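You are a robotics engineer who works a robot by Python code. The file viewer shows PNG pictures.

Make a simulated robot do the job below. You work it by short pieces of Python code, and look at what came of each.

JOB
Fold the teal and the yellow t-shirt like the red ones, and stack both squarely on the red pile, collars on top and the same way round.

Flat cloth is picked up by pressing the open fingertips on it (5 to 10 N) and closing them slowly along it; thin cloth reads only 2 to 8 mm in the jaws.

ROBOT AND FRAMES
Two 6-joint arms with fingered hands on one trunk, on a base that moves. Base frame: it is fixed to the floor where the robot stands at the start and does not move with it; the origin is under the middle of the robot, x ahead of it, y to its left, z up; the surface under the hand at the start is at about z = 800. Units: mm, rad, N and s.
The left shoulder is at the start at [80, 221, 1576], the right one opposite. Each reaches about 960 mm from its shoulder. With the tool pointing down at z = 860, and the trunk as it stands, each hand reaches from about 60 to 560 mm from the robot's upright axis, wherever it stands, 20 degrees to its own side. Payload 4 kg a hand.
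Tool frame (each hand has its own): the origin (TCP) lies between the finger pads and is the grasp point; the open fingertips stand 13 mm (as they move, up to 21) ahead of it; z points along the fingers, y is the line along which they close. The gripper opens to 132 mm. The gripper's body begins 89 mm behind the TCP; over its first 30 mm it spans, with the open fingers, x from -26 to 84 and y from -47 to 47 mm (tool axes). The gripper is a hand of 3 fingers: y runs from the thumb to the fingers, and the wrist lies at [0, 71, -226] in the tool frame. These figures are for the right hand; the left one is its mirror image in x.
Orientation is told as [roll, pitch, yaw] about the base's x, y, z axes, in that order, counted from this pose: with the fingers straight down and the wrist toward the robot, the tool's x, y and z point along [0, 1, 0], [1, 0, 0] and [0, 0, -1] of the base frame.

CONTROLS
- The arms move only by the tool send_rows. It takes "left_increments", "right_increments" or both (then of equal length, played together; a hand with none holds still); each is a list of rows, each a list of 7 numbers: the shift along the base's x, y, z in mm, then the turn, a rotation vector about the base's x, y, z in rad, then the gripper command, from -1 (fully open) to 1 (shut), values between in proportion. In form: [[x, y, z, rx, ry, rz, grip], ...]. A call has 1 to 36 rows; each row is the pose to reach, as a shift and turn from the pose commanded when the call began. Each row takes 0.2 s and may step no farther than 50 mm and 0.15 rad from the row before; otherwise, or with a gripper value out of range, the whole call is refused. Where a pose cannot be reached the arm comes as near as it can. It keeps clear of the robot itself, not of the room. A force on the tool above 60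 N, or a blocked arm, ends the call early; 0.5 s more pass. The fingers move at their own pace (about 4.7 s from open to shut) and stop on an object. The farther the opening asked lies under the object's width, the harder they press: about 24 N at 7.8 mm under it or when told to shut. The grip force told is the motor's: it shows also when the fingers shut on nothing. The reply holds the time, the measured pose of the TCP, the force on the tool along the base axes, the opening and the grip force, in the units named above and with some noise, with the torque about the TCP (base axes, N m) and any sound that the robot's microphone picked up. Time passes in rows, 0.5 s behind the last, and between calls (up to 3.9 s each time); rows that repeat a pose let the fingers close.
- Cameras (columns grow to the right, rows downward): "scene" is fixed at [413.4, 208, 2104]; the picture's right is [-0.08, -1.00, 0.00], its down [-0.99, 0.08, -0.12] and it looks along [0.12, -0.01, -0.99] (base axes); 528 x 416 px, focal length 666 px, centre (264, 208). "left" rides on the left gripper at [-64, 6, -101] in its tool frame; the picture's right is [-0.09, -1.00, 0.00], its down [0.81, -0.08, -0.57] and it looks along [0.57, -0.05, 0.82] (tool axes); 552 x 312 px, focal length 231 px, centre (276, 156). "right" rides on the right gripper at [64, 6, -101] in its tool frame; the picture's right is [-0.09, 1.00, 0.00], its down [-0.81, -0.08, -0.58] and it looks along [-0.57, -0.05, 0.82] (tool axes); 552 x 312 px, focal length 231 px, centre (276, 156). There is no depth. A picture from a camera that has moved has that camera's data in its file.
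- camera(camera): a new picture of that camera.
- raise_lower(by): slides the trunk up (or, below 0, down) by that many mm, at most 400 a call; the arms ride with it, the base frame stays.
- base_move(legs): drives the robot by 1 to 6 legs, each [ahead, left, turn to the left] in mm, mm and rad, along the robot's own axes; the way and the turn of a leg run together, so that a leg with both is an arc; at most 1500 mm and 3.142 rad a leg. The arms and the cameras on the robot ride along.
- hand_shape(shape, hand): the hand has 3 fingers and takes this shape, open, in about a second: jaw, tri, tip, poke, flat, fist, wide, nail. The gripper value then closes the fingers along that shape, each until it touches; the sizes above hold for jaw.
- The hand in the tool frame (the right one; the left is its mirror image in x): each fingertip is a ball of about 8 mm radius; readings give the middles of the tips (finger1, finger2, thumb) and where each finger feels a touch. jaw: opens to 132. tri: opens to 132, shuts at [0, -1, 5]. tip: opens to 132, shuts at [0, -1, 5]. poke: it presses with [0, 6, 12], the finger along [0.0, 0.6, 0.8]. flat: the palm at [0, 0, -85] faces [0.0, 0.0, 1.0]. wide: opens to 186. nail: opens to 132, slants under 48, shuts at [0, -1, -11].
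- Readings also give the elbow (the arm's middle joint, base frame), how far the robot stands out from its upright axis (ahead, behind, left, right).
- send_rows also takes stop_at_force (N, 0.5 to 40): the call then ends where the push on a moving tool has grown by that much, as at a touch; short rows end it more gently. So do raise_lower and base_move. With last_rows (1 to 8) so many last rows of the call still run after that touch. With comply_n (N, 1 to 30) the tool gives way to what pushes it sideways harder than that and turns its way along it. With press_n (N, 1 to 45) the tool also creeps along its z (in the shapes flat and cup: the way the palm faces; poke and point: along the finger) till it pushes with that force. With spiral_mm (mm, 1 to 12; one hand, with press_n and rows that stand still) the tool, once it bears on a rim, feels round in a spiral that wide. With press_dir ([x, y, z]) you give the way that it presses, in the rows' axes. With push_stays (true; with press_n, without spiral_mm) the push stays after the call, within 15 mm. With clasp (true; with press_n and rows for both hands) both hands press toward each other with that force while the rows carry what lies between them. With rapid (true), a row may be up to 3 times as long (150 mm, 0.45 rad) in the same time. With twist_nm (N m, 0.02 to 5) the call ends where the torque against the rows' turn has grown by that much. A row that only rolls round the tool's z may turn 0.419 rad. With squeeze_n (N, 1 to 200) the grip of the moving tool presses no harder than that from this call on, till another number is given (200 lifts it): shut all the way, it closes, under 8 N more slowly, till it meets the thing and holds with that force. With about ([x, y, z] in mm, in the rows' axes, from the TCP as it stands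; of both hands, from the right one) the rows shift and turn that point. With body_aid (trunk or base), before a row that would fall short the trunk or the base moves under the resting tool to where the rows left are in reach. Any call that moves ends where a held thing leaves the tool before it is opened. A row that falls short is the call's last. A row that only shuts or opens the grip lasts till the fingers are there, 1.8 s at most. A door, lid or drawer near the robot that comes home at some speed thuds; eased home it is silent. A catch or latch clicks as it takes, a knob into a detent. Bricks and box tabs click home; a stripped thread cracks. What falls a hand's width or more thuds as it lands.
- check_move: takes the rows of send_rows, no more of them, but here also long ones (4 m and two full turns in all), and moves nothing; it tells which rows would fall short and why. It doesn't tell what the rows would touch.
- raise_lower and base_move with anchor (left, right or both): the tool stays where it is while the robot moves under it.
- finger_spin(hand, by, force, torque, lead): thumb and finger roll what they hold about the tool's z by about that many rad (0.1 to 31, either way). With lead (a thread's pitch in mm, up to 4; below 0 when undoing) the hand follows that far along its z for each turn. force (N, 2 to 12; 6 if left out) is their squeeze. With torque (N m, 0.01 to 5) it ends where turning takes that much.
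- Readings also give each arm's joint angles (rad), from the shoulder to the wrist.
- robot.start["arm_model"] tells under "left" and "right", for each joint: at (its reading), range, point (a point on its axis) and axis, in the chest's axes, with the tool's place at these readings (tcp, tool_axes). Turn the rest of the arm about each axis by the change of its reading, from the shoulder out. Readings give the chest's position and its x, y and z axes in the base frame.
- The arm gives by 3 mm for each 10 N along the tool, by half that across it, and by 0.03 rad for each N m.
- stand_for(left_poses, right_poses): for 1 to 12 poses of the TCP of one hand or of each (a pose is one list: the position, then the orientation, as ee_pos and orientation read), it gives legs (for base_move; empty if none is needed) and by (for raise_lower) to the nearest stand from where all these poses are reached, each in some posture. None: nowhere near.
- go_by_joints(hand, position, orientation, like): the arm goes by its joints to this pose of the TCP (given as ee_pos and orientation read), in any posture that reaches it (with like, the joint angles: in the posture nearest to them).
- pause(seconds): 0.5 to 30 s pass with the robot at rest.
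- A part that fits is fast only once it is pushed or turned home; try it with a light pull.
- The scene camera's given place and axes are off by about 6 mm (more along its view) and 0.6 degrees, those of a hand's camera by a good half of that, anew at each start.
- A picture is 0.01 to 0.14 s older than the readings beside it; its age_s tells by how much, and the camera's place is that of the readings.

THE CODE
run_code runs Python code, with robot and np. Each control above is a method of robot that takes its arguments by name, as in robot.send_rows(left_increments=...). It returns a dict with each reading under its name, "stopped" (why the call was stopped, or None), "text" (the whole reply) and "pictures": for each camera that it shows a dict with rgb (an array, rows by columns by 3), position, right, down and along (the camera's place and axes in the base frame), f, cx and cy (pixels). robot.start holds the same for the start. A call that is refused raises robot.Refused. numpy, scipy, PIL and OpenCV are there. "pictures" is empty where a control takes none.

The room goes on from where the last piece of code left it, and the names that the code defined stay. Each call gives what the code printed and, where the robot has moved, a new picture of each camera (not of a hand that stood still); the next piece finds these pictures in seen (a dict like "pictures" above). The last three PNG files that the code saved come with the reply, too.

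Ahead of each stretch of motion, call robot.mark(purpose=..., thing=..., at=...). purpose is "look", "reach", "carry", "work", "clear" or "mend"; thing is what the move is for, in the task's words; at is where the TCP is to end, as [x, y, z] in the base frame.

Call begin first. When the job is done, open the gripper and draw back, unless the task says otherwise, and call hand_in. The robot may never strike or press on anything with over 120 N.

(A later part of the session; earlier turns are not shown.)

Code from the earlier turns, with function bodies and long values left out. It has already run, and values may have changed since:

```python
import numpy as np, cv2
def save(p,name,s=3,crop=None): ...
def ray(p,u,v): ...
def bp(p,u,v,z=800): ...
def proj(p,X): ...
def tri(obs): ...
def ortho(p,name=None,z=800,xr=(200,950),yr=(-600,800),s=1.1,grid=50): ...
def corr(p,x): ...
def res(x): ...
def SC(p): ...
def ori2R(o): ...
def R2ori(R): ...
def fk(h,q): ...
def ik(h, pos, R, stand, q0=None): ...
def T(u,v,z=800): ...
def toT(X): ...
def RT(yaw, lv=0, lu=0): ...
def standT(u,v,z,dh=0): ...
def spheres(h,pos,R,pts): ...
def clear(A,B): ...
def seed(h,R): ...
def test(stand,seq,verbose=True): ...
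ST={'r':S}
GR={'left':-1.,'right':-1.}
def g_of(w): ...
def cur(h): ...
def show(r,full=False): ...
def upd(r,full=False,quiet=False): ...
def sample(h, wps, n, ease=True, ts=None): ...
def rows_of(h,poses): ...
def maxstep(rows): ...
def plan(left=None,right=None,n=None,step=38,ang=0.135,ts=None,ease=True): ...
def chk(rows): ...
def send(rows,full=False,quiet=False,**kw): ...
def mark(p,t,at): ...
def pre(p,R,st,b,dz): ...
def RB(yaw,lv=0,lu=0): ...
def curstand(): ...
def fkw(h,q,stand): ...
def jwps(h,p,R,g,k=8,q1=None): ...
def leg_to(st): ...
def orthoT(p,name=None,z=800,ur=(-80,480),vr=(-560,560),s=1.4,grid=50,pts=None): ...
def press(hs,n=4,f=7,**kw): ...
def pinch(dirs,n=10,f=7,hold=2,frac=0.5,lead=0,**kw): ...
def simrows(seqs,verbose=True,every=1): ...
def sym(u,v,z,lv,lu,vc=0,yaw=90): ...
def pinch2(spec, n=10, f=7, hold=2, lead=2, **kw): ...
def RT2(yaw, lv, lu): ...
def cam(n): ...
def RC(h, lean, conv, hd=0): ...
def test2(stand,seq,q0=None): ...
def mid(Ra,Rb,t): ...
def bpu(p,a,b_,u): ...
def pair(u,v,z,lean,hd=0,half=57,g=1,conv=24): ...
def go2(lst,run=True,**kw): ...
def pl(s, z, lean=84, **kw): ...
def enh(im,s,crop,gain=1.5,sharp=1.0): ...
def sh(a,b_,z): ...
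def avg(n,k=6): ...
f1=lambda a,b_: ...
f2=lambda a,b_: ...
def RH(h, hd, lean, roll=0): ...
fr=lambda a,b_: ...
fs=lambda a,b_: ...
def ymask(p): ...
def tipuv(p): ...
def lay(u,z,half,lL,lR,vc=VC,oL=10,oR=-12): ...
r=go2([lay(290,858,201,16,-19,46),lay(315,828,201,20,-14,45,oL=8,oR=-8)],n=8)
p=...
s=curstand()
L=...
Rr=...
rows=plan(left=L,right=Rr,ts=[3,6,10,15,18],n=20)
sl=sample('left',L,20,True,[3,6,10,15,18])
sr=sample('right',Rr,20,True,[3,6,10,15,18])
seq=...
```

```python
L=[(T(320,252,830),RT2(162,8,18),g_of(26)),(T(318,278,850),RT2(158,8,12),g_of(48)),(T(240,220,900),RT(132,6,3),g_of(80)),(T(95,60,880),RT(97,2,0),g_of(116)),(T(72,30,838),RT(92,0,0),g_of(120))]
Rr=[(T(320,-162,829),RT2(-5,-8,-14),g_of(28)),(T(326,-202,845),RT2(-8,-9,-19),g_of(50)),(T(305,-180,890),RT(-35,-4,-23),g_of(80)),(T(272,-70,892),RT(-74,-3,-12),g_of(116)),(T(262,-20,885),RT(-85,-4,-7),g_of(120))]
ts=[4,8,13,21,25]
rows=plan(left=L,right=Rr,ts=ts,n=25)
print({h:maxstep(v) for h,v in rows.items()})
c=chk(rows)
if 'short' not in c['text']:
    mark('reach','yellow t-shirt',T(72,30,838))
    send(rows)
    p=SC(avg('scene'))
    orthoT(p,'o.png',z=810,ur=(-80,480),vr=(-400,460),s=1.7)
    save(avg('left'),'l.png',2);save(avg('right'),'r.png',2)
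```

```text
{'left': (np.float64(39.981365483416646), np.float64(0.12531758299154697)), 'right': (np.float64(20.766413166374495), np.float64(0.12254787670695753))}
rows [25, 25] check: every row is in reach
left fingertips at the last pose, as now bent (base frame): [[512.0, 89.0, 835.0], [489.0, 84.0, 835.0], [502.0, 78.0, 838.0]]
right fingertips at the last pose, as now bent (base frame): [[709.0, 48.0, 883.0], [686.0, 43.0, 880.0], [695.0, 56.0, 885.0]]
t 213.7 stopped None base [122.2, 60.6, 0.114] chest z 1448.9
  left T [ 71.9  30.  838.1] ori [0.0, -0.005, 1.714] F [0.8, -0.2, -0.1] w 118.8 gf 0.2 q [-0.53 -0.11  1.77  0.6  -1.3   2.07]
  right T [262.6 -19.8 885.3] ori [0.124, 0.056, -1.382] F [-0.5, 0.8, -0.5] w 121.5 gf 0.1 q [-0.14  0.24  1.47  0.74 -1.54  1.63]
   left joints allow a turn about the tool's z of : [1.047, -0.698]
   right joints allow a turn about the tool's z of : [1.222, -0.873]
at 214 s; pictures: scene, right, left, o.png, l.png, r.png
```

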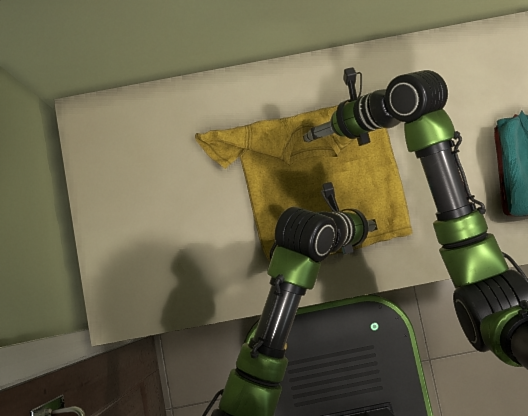

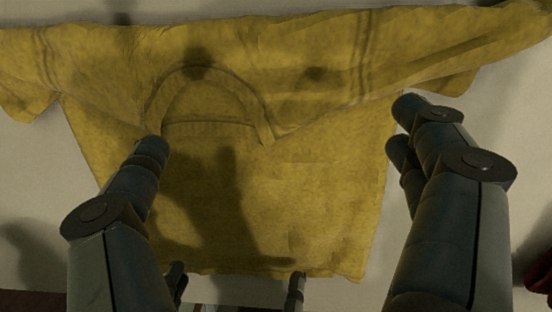

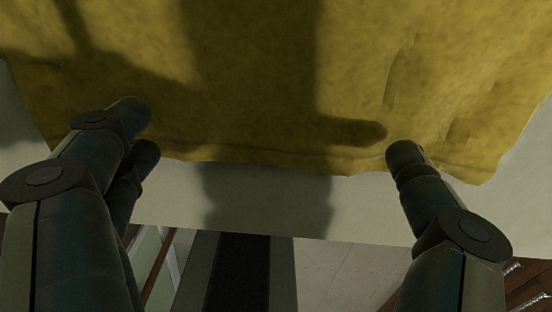

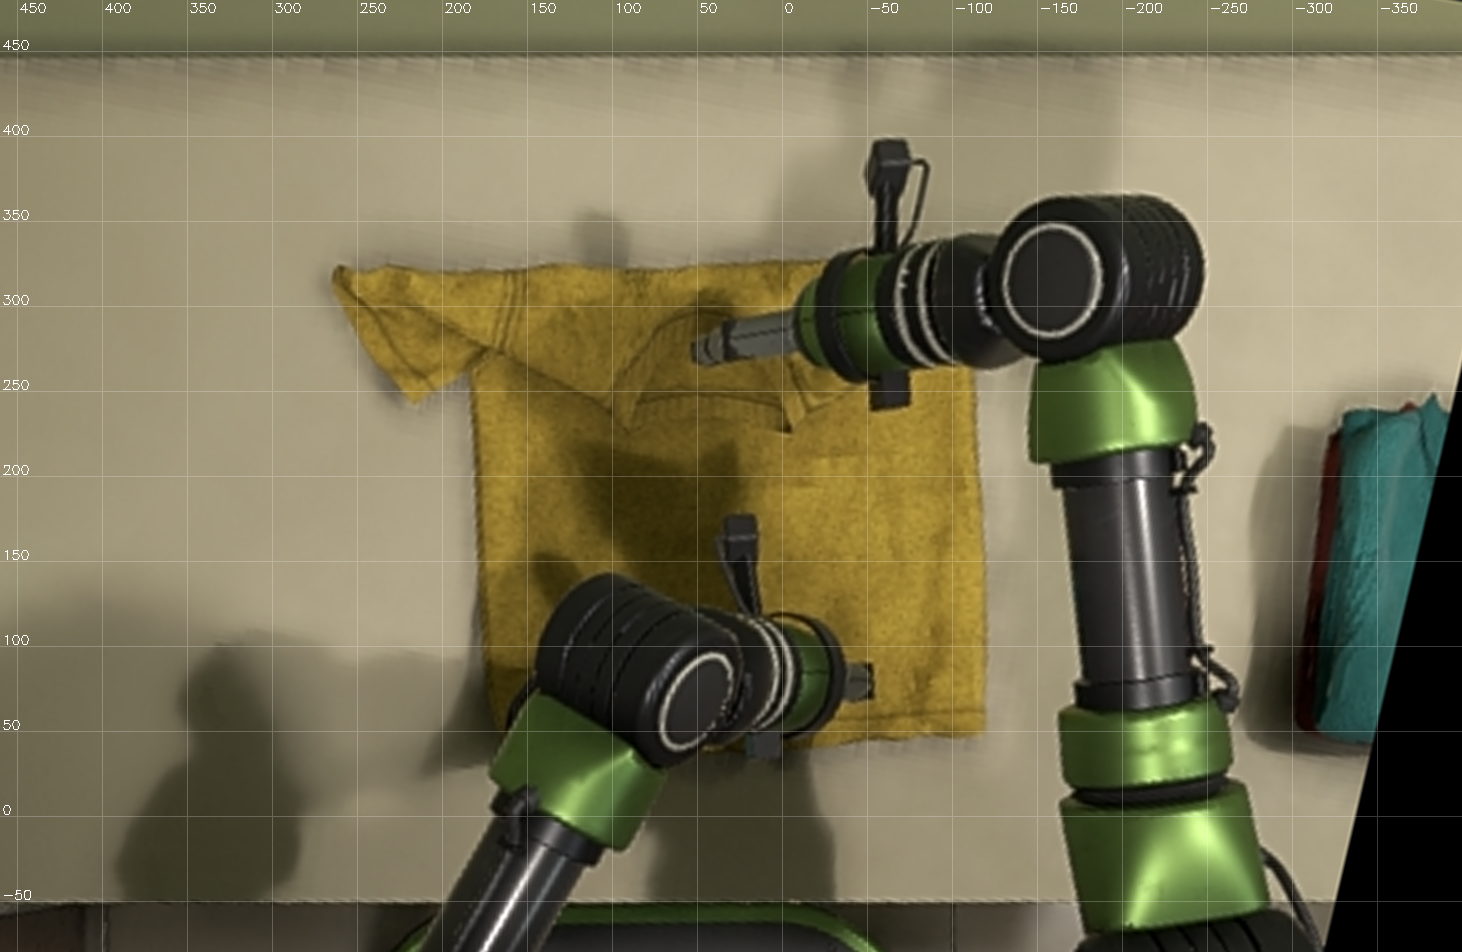

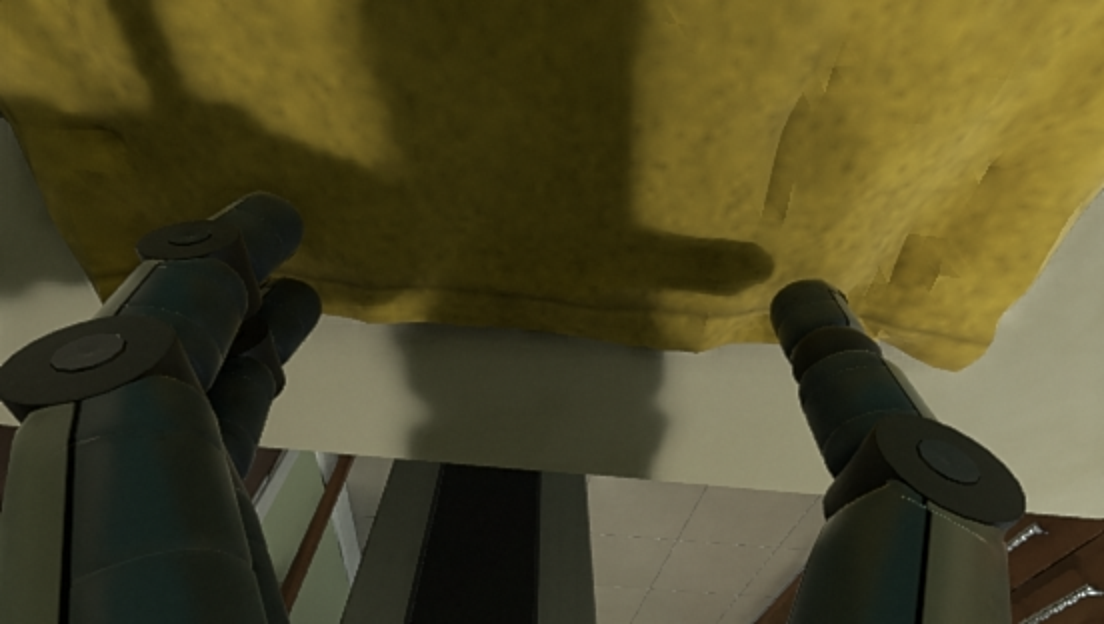

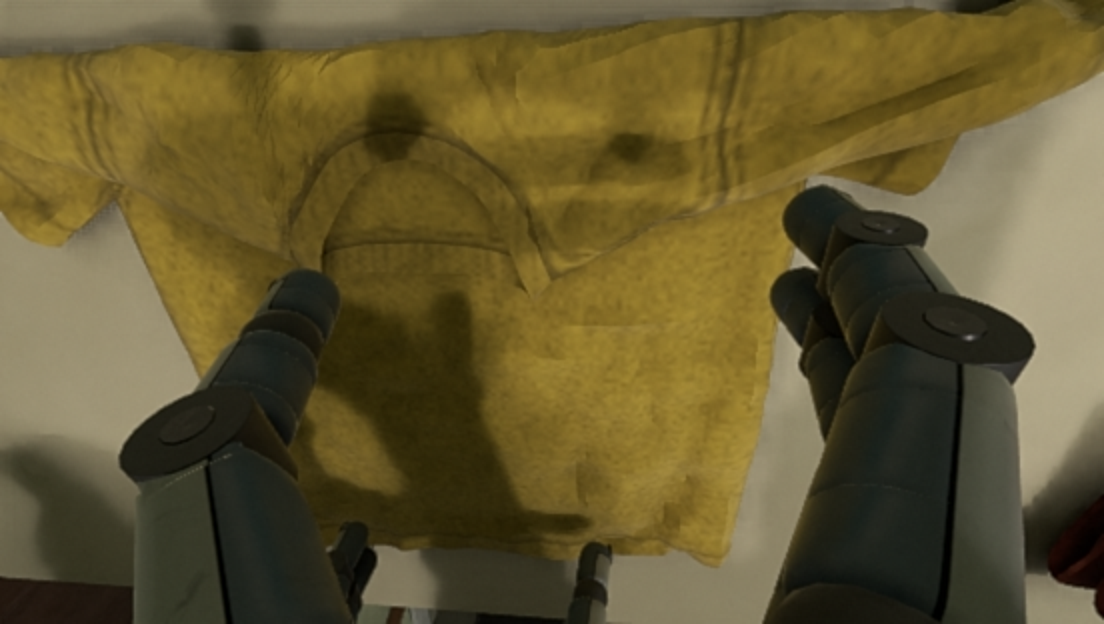

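```python
mark('work','yellow t-shirt',T(27,29,817))
send(plan(left=[(T(72,30,820),RT(92),GR['left'])],n=3),quiet=True)
d=T(-46,-1.5,0)-T(0,0,0)
R_=[[0,0,0,0,0,0,GR['left']]]*3+[[*map(float,d*t),0,0,0,GR['left']] for t in (0.08,0.25,0.45,0.65,0.85,0.97,1)]
send({'left':R_},press_n=7,push_stays=True)
p=SC(avg('scene'))
orthoT(p,'o.png',z=810,ur=(-80,480),vr=(-400,460),s=1.7)
pr=avg('right');save(pr,'r.png',2)
orthoT(pr,'or.png',z=812,ur=(-60,400),vr=(-250,320),s=2)
```

```text
t 217.1 stopped None base [122.2, 60.6, 0.114] chest z 1448.9
  left T [ 27.4  27.5 814.2] ori [-0.005, -0.002, 1.707] F [3.3, 0.6, 7.5] w 120.0 gf 0.0 q [-0.61 -0.2   1.78  0.59 -1.19  2.09]
  right T [262.5 -19.7 885.3] ori [0.124, 0.056, -1.381] F [-0.5, 0.7, -0.4] w 121.5 gf 0.0 q [-0.14  0.24  1.47  0.74 -1.54  1.63]
   left_still pressing with : 7
   left joints allow a turn about the tool's z of : [1.222, -0.698]
at 217 s; pictures: scene, left, o.png, r.png, or.png
```

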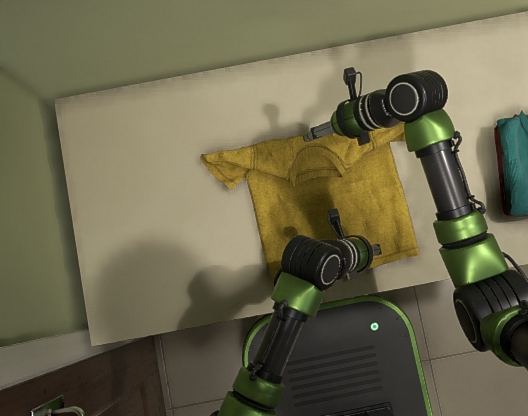

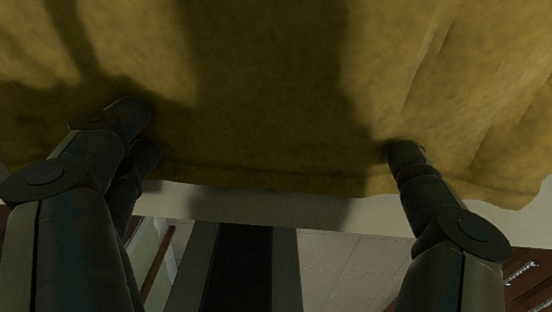

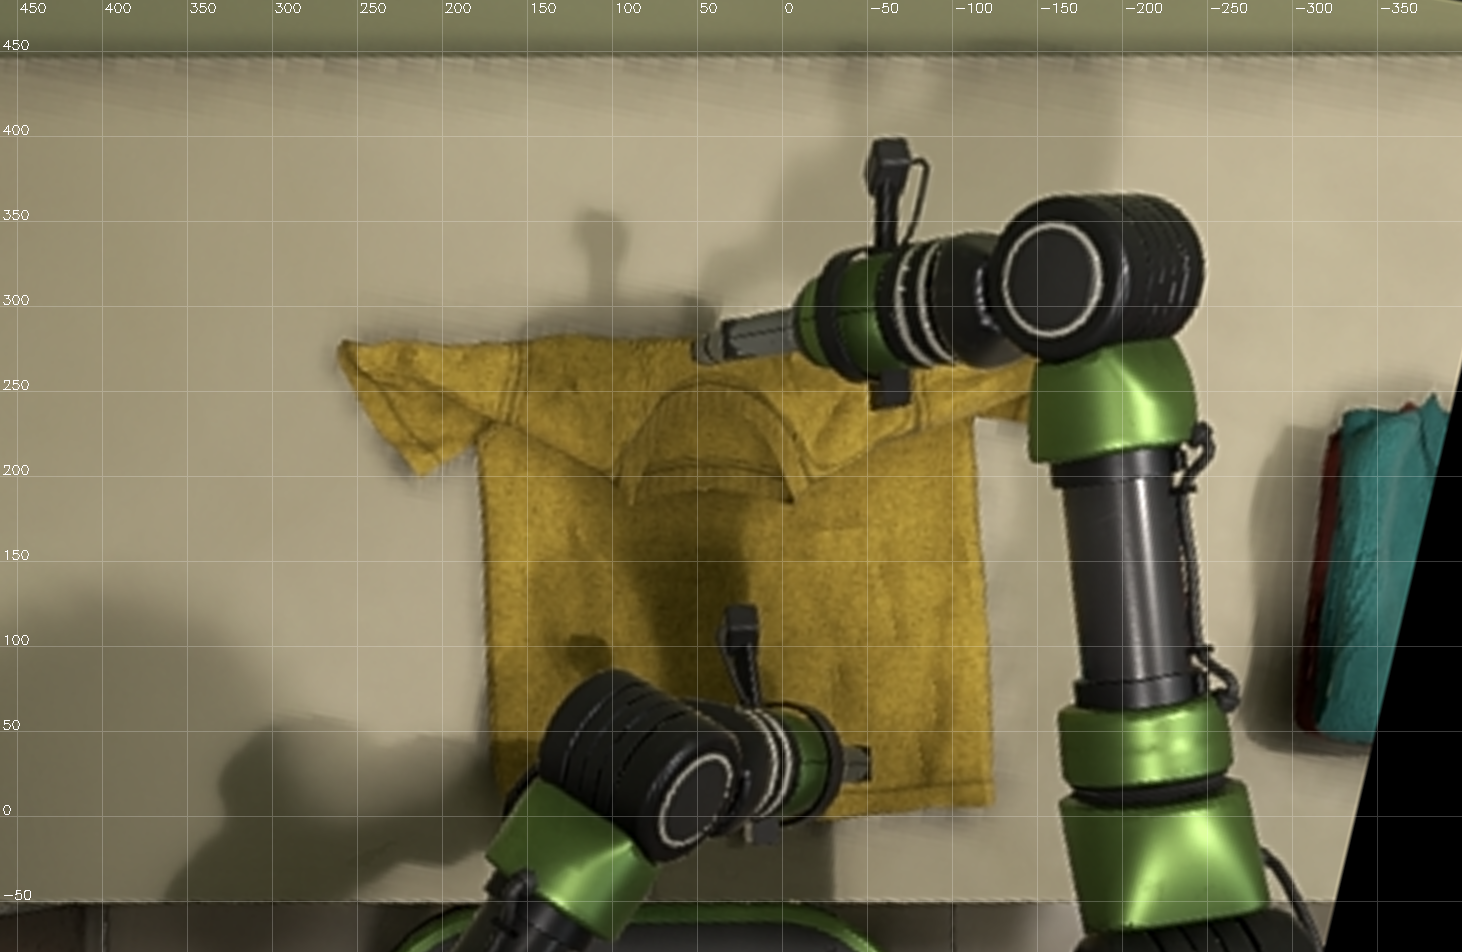

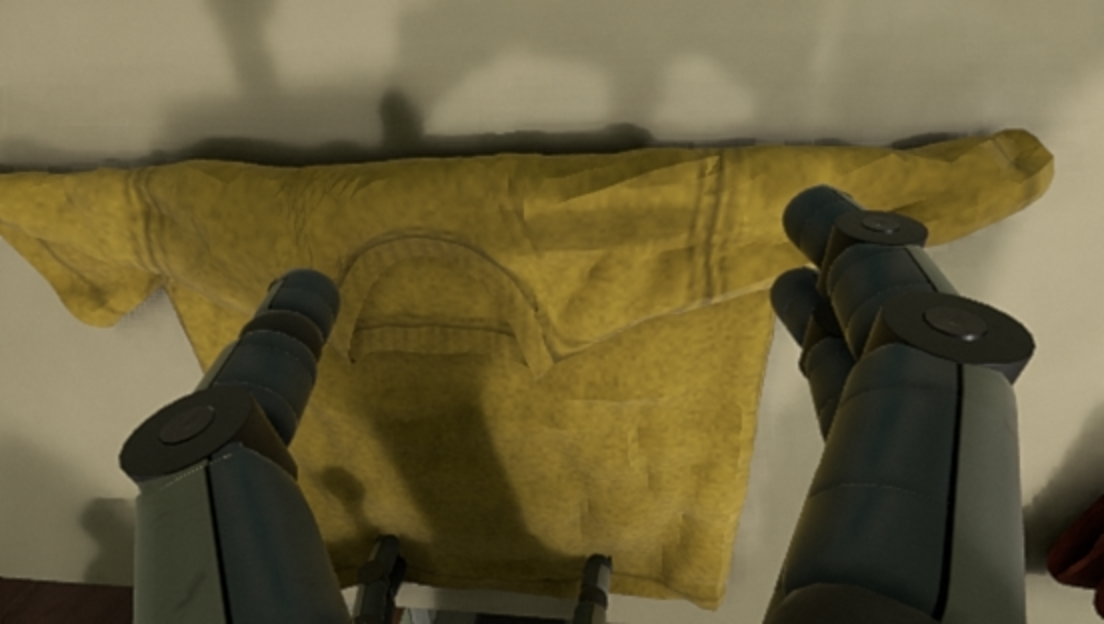

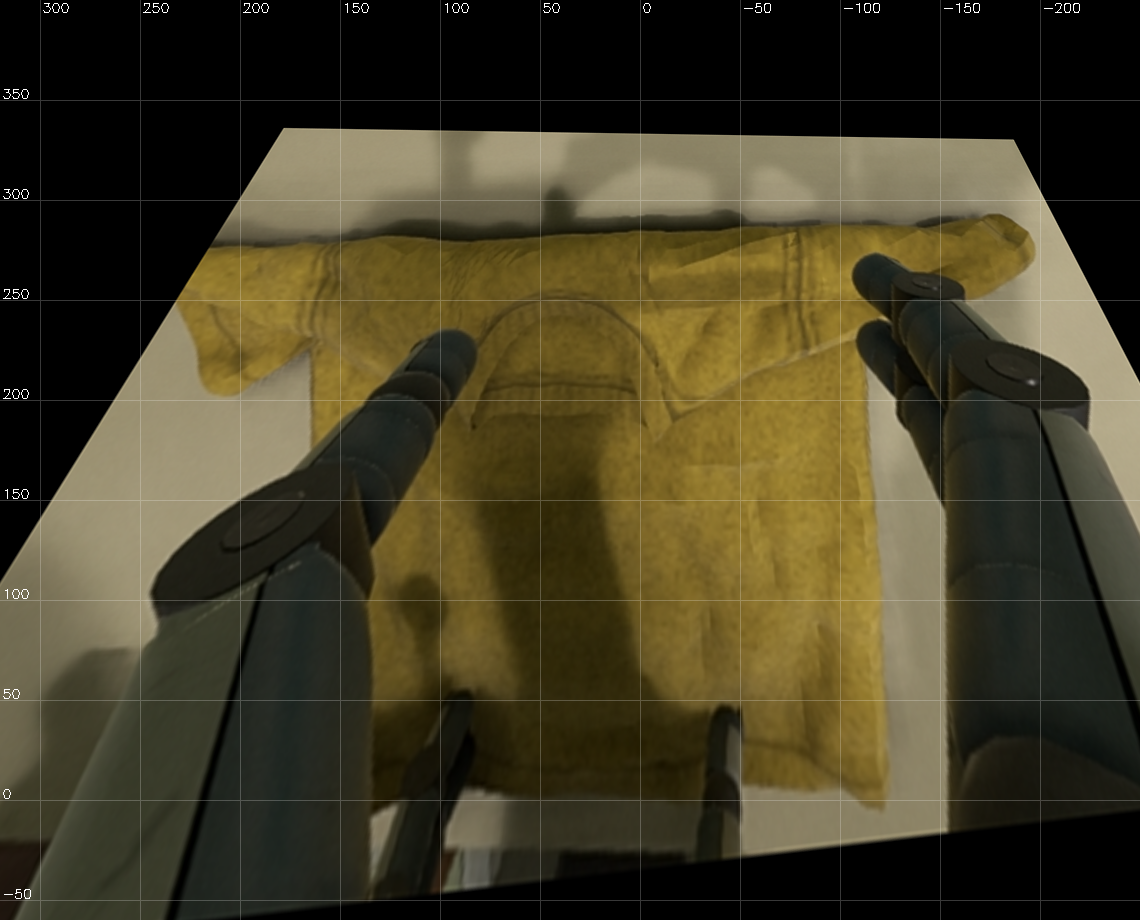

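```python
def RS(lean,yaw=-88): return RT2(yaw,0.4+np.degrees(12*np.sin(np.radians(abs(lean)))/136),lean)
g=GR['right']
mark('mend','yellow t-shirt collar',T(320,46,818))
send(plan(right=[(T(225,32,852),RS(-4),g),(T(214,42,824),RS(-3),g)],n=7),quiet=True)
w=[(T(320,46,824),RS(-13),g)]
rows=plan(right=w,n=10)
rows['right']=[[0,0,0,0,0,0,g]]*3+rows['right']
send(rows,press_n=3,press_dir=[0,0,-1])
p=SC(avg('scene'))
orthoT(p,'o.png',z=810,ur=(-80,480),vr=(-400,460),s=1.7)
pr=avg('right');save(pr,'r.png',2)
```

```text
t 222.1 stopped None base [122.3, 60.6, 0.114] chest z 1448.8
  left T [ 27.   27.6 814.1] ori [-0.002, -0.002, 1.707] F [2.1, -0.5, 6.1] w 118.5 gf 0.1 q [-0.61 -0.2   1.78  0.59 -1.19  2.09]
  right T [319.6  45.5 816.5] ori [0.222, -0.031, -1.433] F [-0.9, 1.4, 0.6] w 119.7 gf 0.1 q [-0.29  0.41  1.03  0.65 -1.14  1.56]
   left_still pressing with : 7
   right joints allow a turn about the tool's z of : [1.047, -1.396]
at 222 s; pictures: scene, right, o.png, r.png
```

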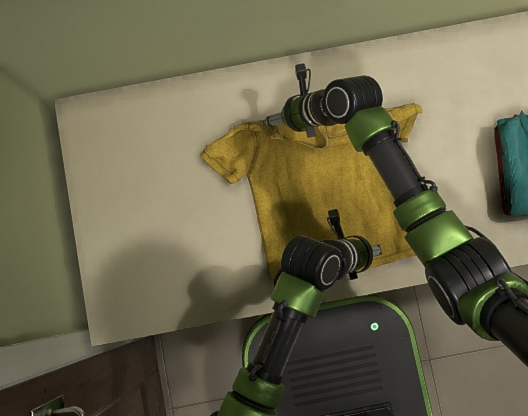

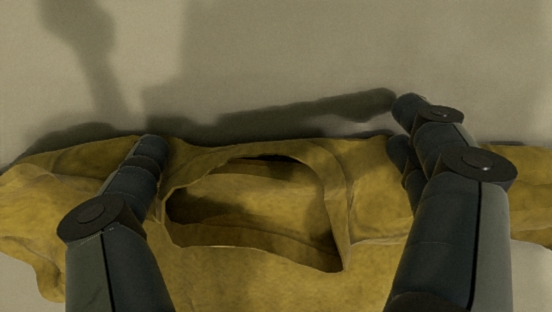

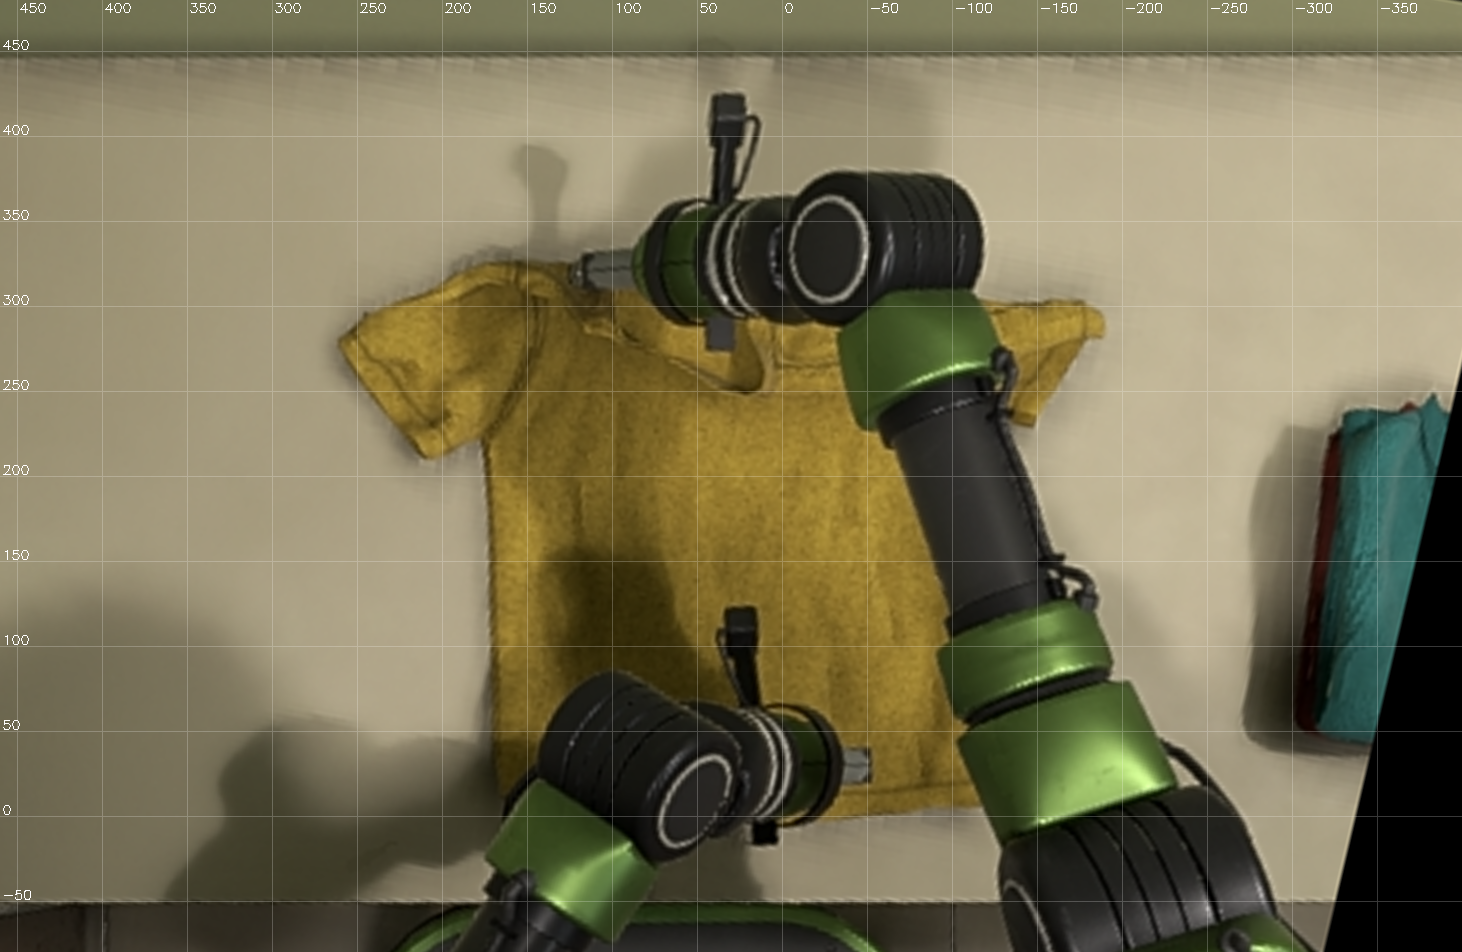

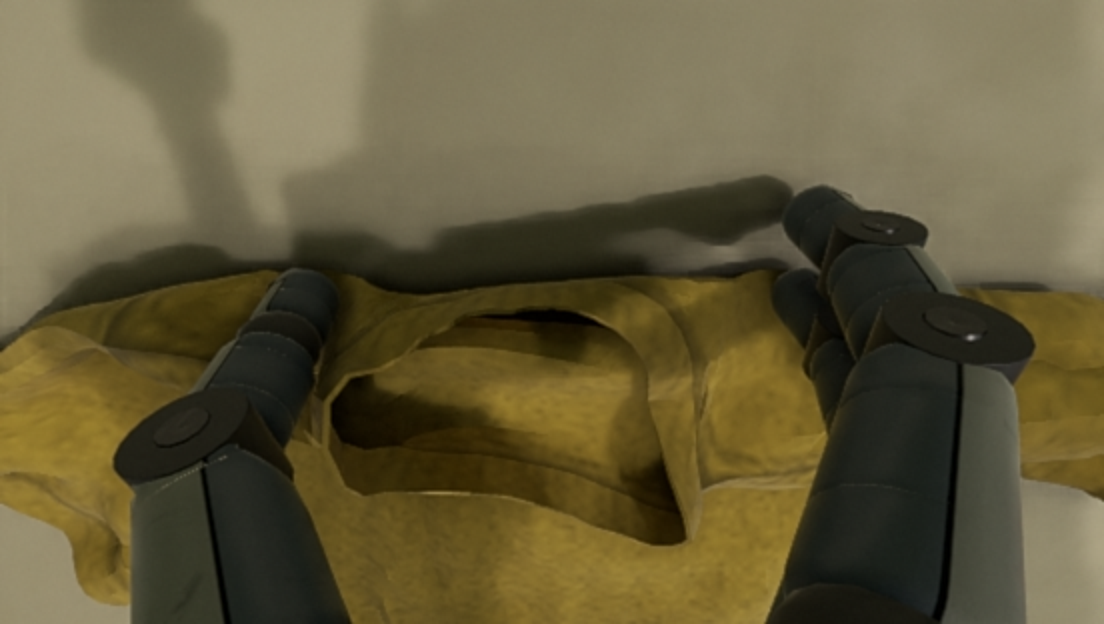

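```python
mark('mend','yellow t-shirt collar',T(392,49,817))
rows=plan(right=[(T(392,49,816.5),RT2(-88,3,-25),g)],n=8)
c=chk(rows)
send(rows,press_n=3,press_dir=[0,0,-1])
p=SC(avg('scene'))
orthoT(p,'o.png',z=810,ur=(-80,480),vr=(-400,460),s=1.7)
pr=avg('right');save(pr,'r.png',2)
```

```text
rows [8] check: every row is in reach
right fingertips at the last pose, as now bent (base frame): [[839.0, 68.0, 820.0], [817.0, 65.0, 811.0], [812.0, 203.0, 808.0]]
t 224.5 stopped None base [122.2, 60.6, 0.114] chest z 1448.9
  left T [ 26.9  27.6 814.4] ori [-0.003, 0.0, 1.707] F [1.6, -0.7, 7.2] w 120.3 gf 0.1 q [-0.61 -0.2   1.78  0.59 -1.19  2.09]
  right T [392.5  50.  815.9] ori [0.438, -0.054, -1.459] F [-1.9, 1.1, 3.4] w 120.0 gf 0.0 q [-0.29  0.54  0.78  0.69 -0.86  1.35]
   left_still pressing with : 7
   right_touch : [None, None, [-5.1, -77.1, 11.0]]
   right joints allow a turn about the tool's z of : [0.873, -0.698]
at 224 s; pictures: scene, right, o.png, r.png
```

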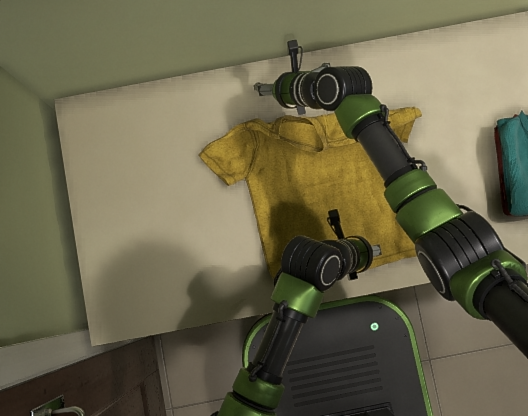

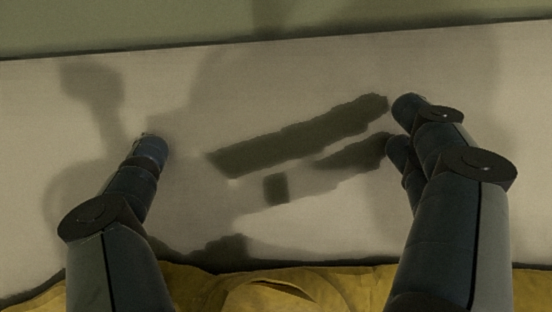

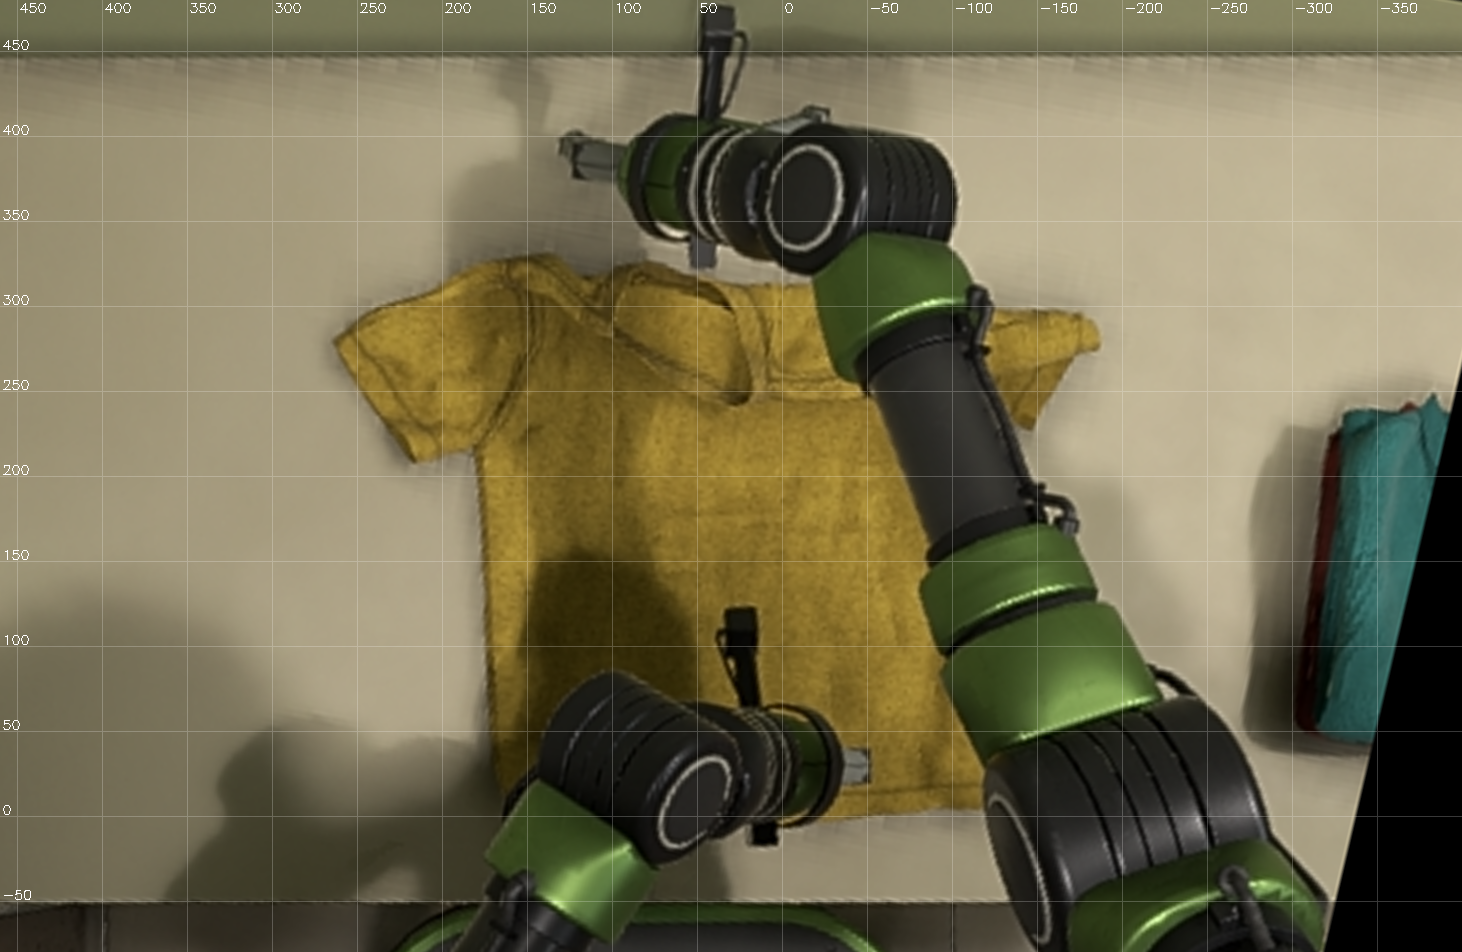

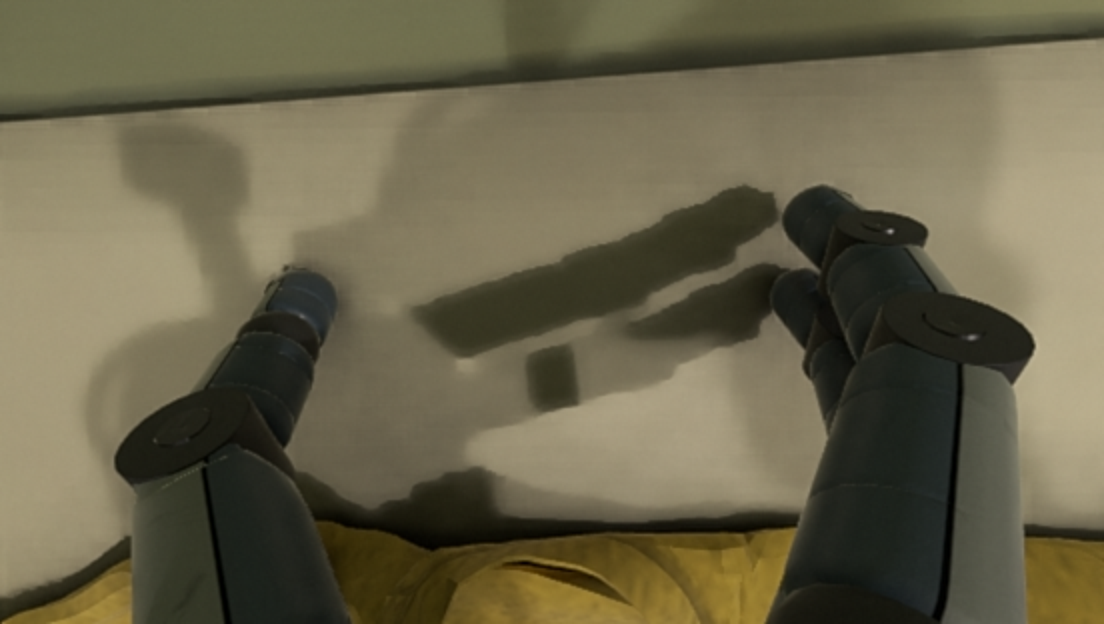

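```python
w=[(T(385,48,850),RT2(-88,2,-24),g),(T(330,45,880),RT2(-88,1.5,-17),g),(T(255,42,868),RT2(-88,1,-9),g)]
simrows([{'right':x} for x in w]+[{'right':(T(222,42,818),RS(-9))},{'right':(T(222,42,818),RS(-14))}])
mark('mend','yellow t-shirt collar',T(255,42,868))
send(plan(right=w,n=8))
p=SC(avg('scene'))
orthoT(p,'o.png',z=810,ur=(-80,480),vr=(-400,460),s=1.7)
pr=avg('right');save(pr,'r.png',3)
```

```text
0  l e=0 q=[-0.61 -0.2   1.78  0.59 -1.19  2.09] wall=338 wr=[  25.   99. 1042.] r e=0 q=[-0.28  0.48  0.98  0.64 -1.    1.46] wall=29 wr=[ 295.  -15. 1059.] clr 103
1  l e=0 q=[-0.61 -0.2   1.78  0.59 -1.19  2.09] wall=338 wr=[  25.   99. 1042.] r e=0 q=[-0.29  0.36  1.27  0.6  -1.23  1.65] wall=69 wr=[ 266.  -20. 1098.] clr 100
2  l e=0 q=[-0.61 -0.2   1.78  0.59 -1.19  2.09] wall=338 wr=[  25.   99. 1042.] r e=0 q=[-0.31  0.24  1.44  0.62 -1.36  1.76] wall=128 wr=[ 222.  -25. 1092.] clr 87
3  l e=0 q=[-0.61 -0.2   1.78  0.59 -1.19  2.09] wall=338 wr=[  25.   99. 1042.] r e=0 q=[-0.33  0.16  1.4   0.63 -1.25  1.72] wall=161 wr=[ 189.  -24. 1043.] clr 48
4  l e=0 q=[-0.61 -0.2   1.78  0.59 -1.19  2.09] wall=338 wr=[  25.   99. 1042.] r e=0 q=[-0.35  0.11  1.45  0.6  -1.18  1.69] wall=171 wr=[ 169.  -22. 1039.] clr 38
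t 226.5 stopped None base [122.2, 60.6, 0.114] chest z 1448.9
  left T [ 27.   27.8 814.2] ori [-0.002, -0.002, 1.705] F [1.4, -0.9, 7.0] w 119.4 gf 0.0 q [-0.61 -0.2   1.78  0.59 -1.19  2.09]
  right T [254.3  40.7 866.1] ori [0.159, -0.033, -1.438] F [0.0, 1.6, 0.1] w 119.4 gf 0.1 q [-0.31  0.24  1.44  0.6  -1.36  1.77]
   left_still pressing with : 7
   right joints allow a turn about the tool's z of : [1.047, -1.222]
at 227 s; pictures: scene, right, o.png, r.png
```

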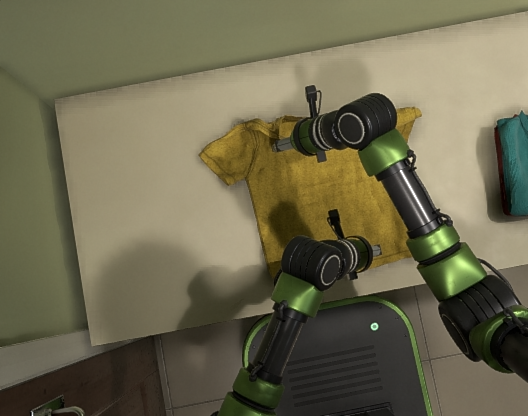

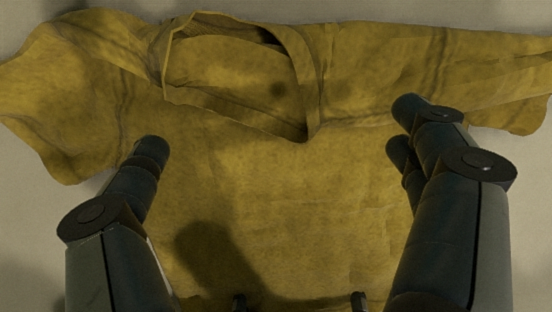

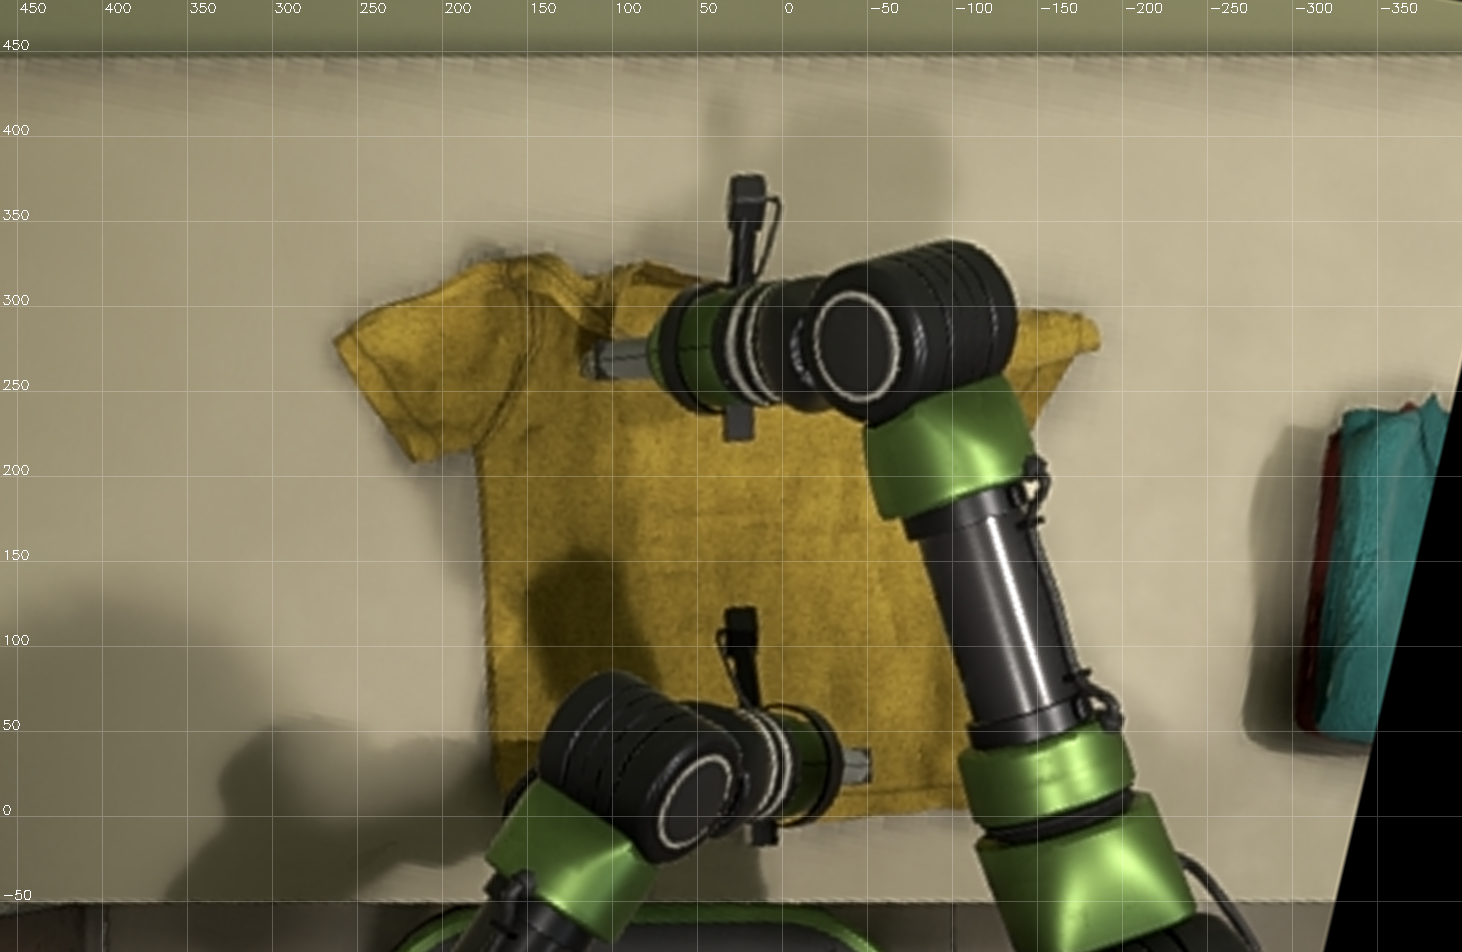

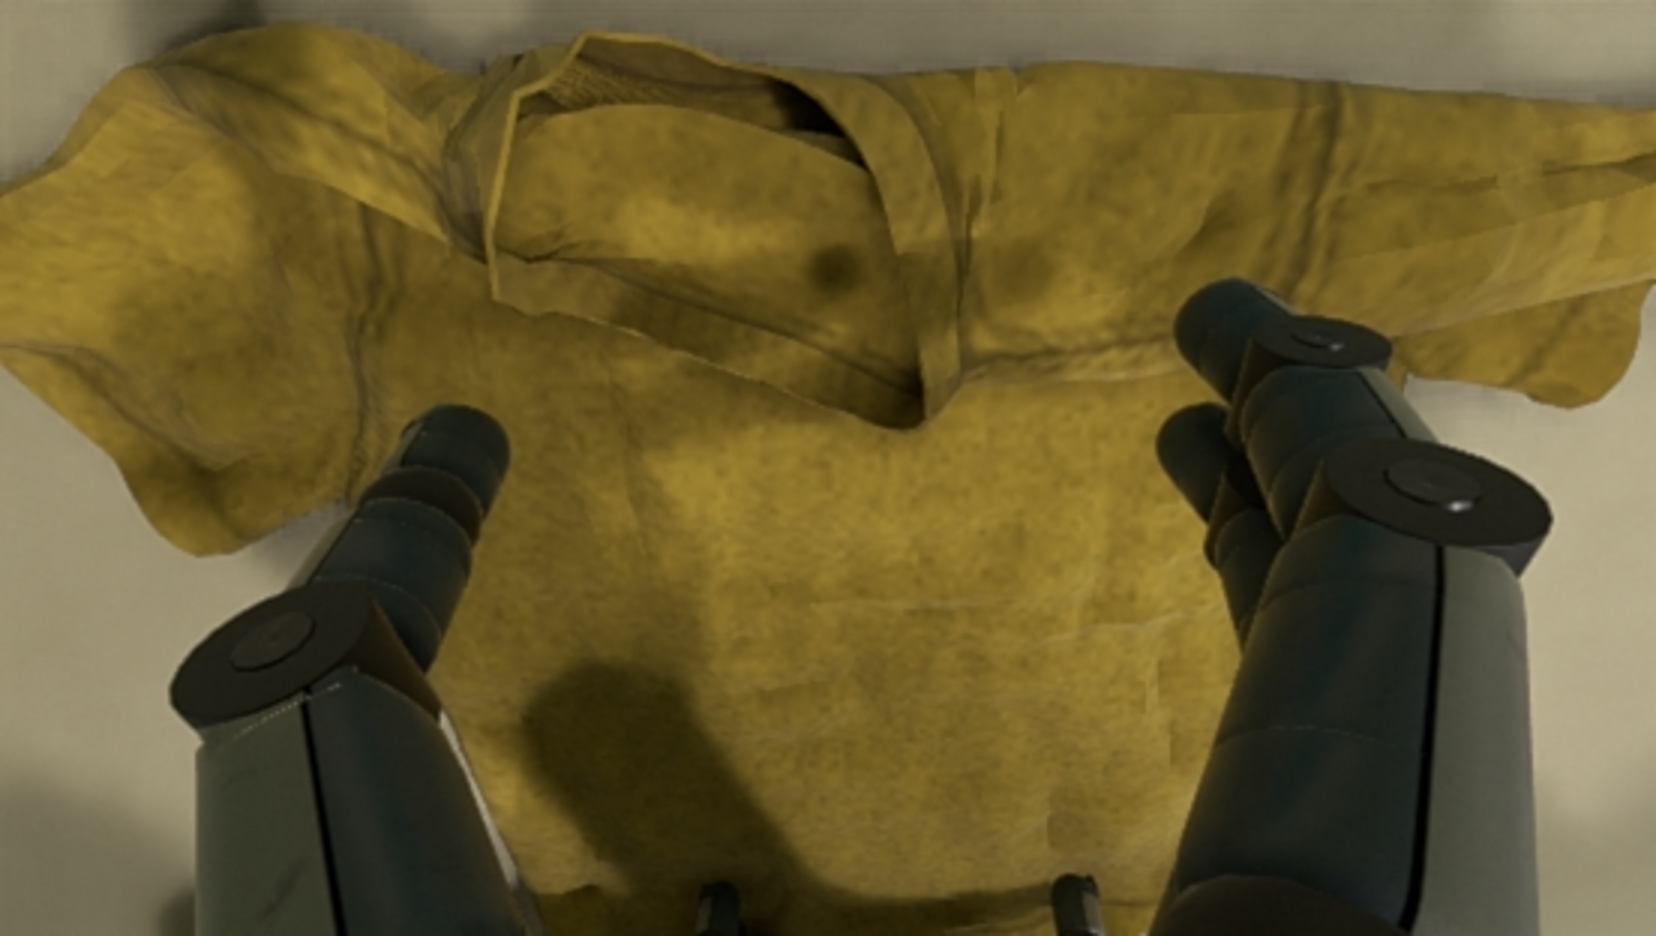

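```python
g=g_of(108)
def zs(lean,b=803): return b+8+5*np.cos(np.radians(lean))+12*np.sin(np.radians(abs(lean)))
w=[(T(226,44,838),RS(-6),g_of(112)),(T(222,45,zs(5)+1),RS(-5),g),(T(240,45.5,zs(5)),RS(-5),g),(T(300,47,zs(9)),RS(-9),g)]
mark('mend','yellow t-shirt collar',T(380,50,820))
send(plan(right=w,ts=[3,5,7,12],n=13))
p=SC(avg('scene'))
orthoT(p,'o.png',z=810,ur=(-80,480),vr=(-400,460),s=1.7)
pr=avg('right');save(pr,'r.png',3)
```

```text
t 229.7 stopped None base [122.2, 60.6, 0.114] chest z 1448.9
  left T [ 26.9  27.8 814.3] ori [-0.002, -0.002, 1.705] F [1.6, -0.2, 7.2] w 120.0 gf 0.0 q [-0.61 -0.2   1.78  0.59 -1.19  2.09]
  right T [300.   47.3 818. ] ori [0.15, -0.026, -1.429] F [-0.2, 1.5, -0.5] w 108.6 gf 0.1 q [-0.29  0.4   1.06  0.66 -1.21  1.62]
   left_still pressing with : 7
   right joints allow a turn about the tool's z of : [1.047, -1.396]
at 230 s; pictures: scene, right, o.png, r.png
```

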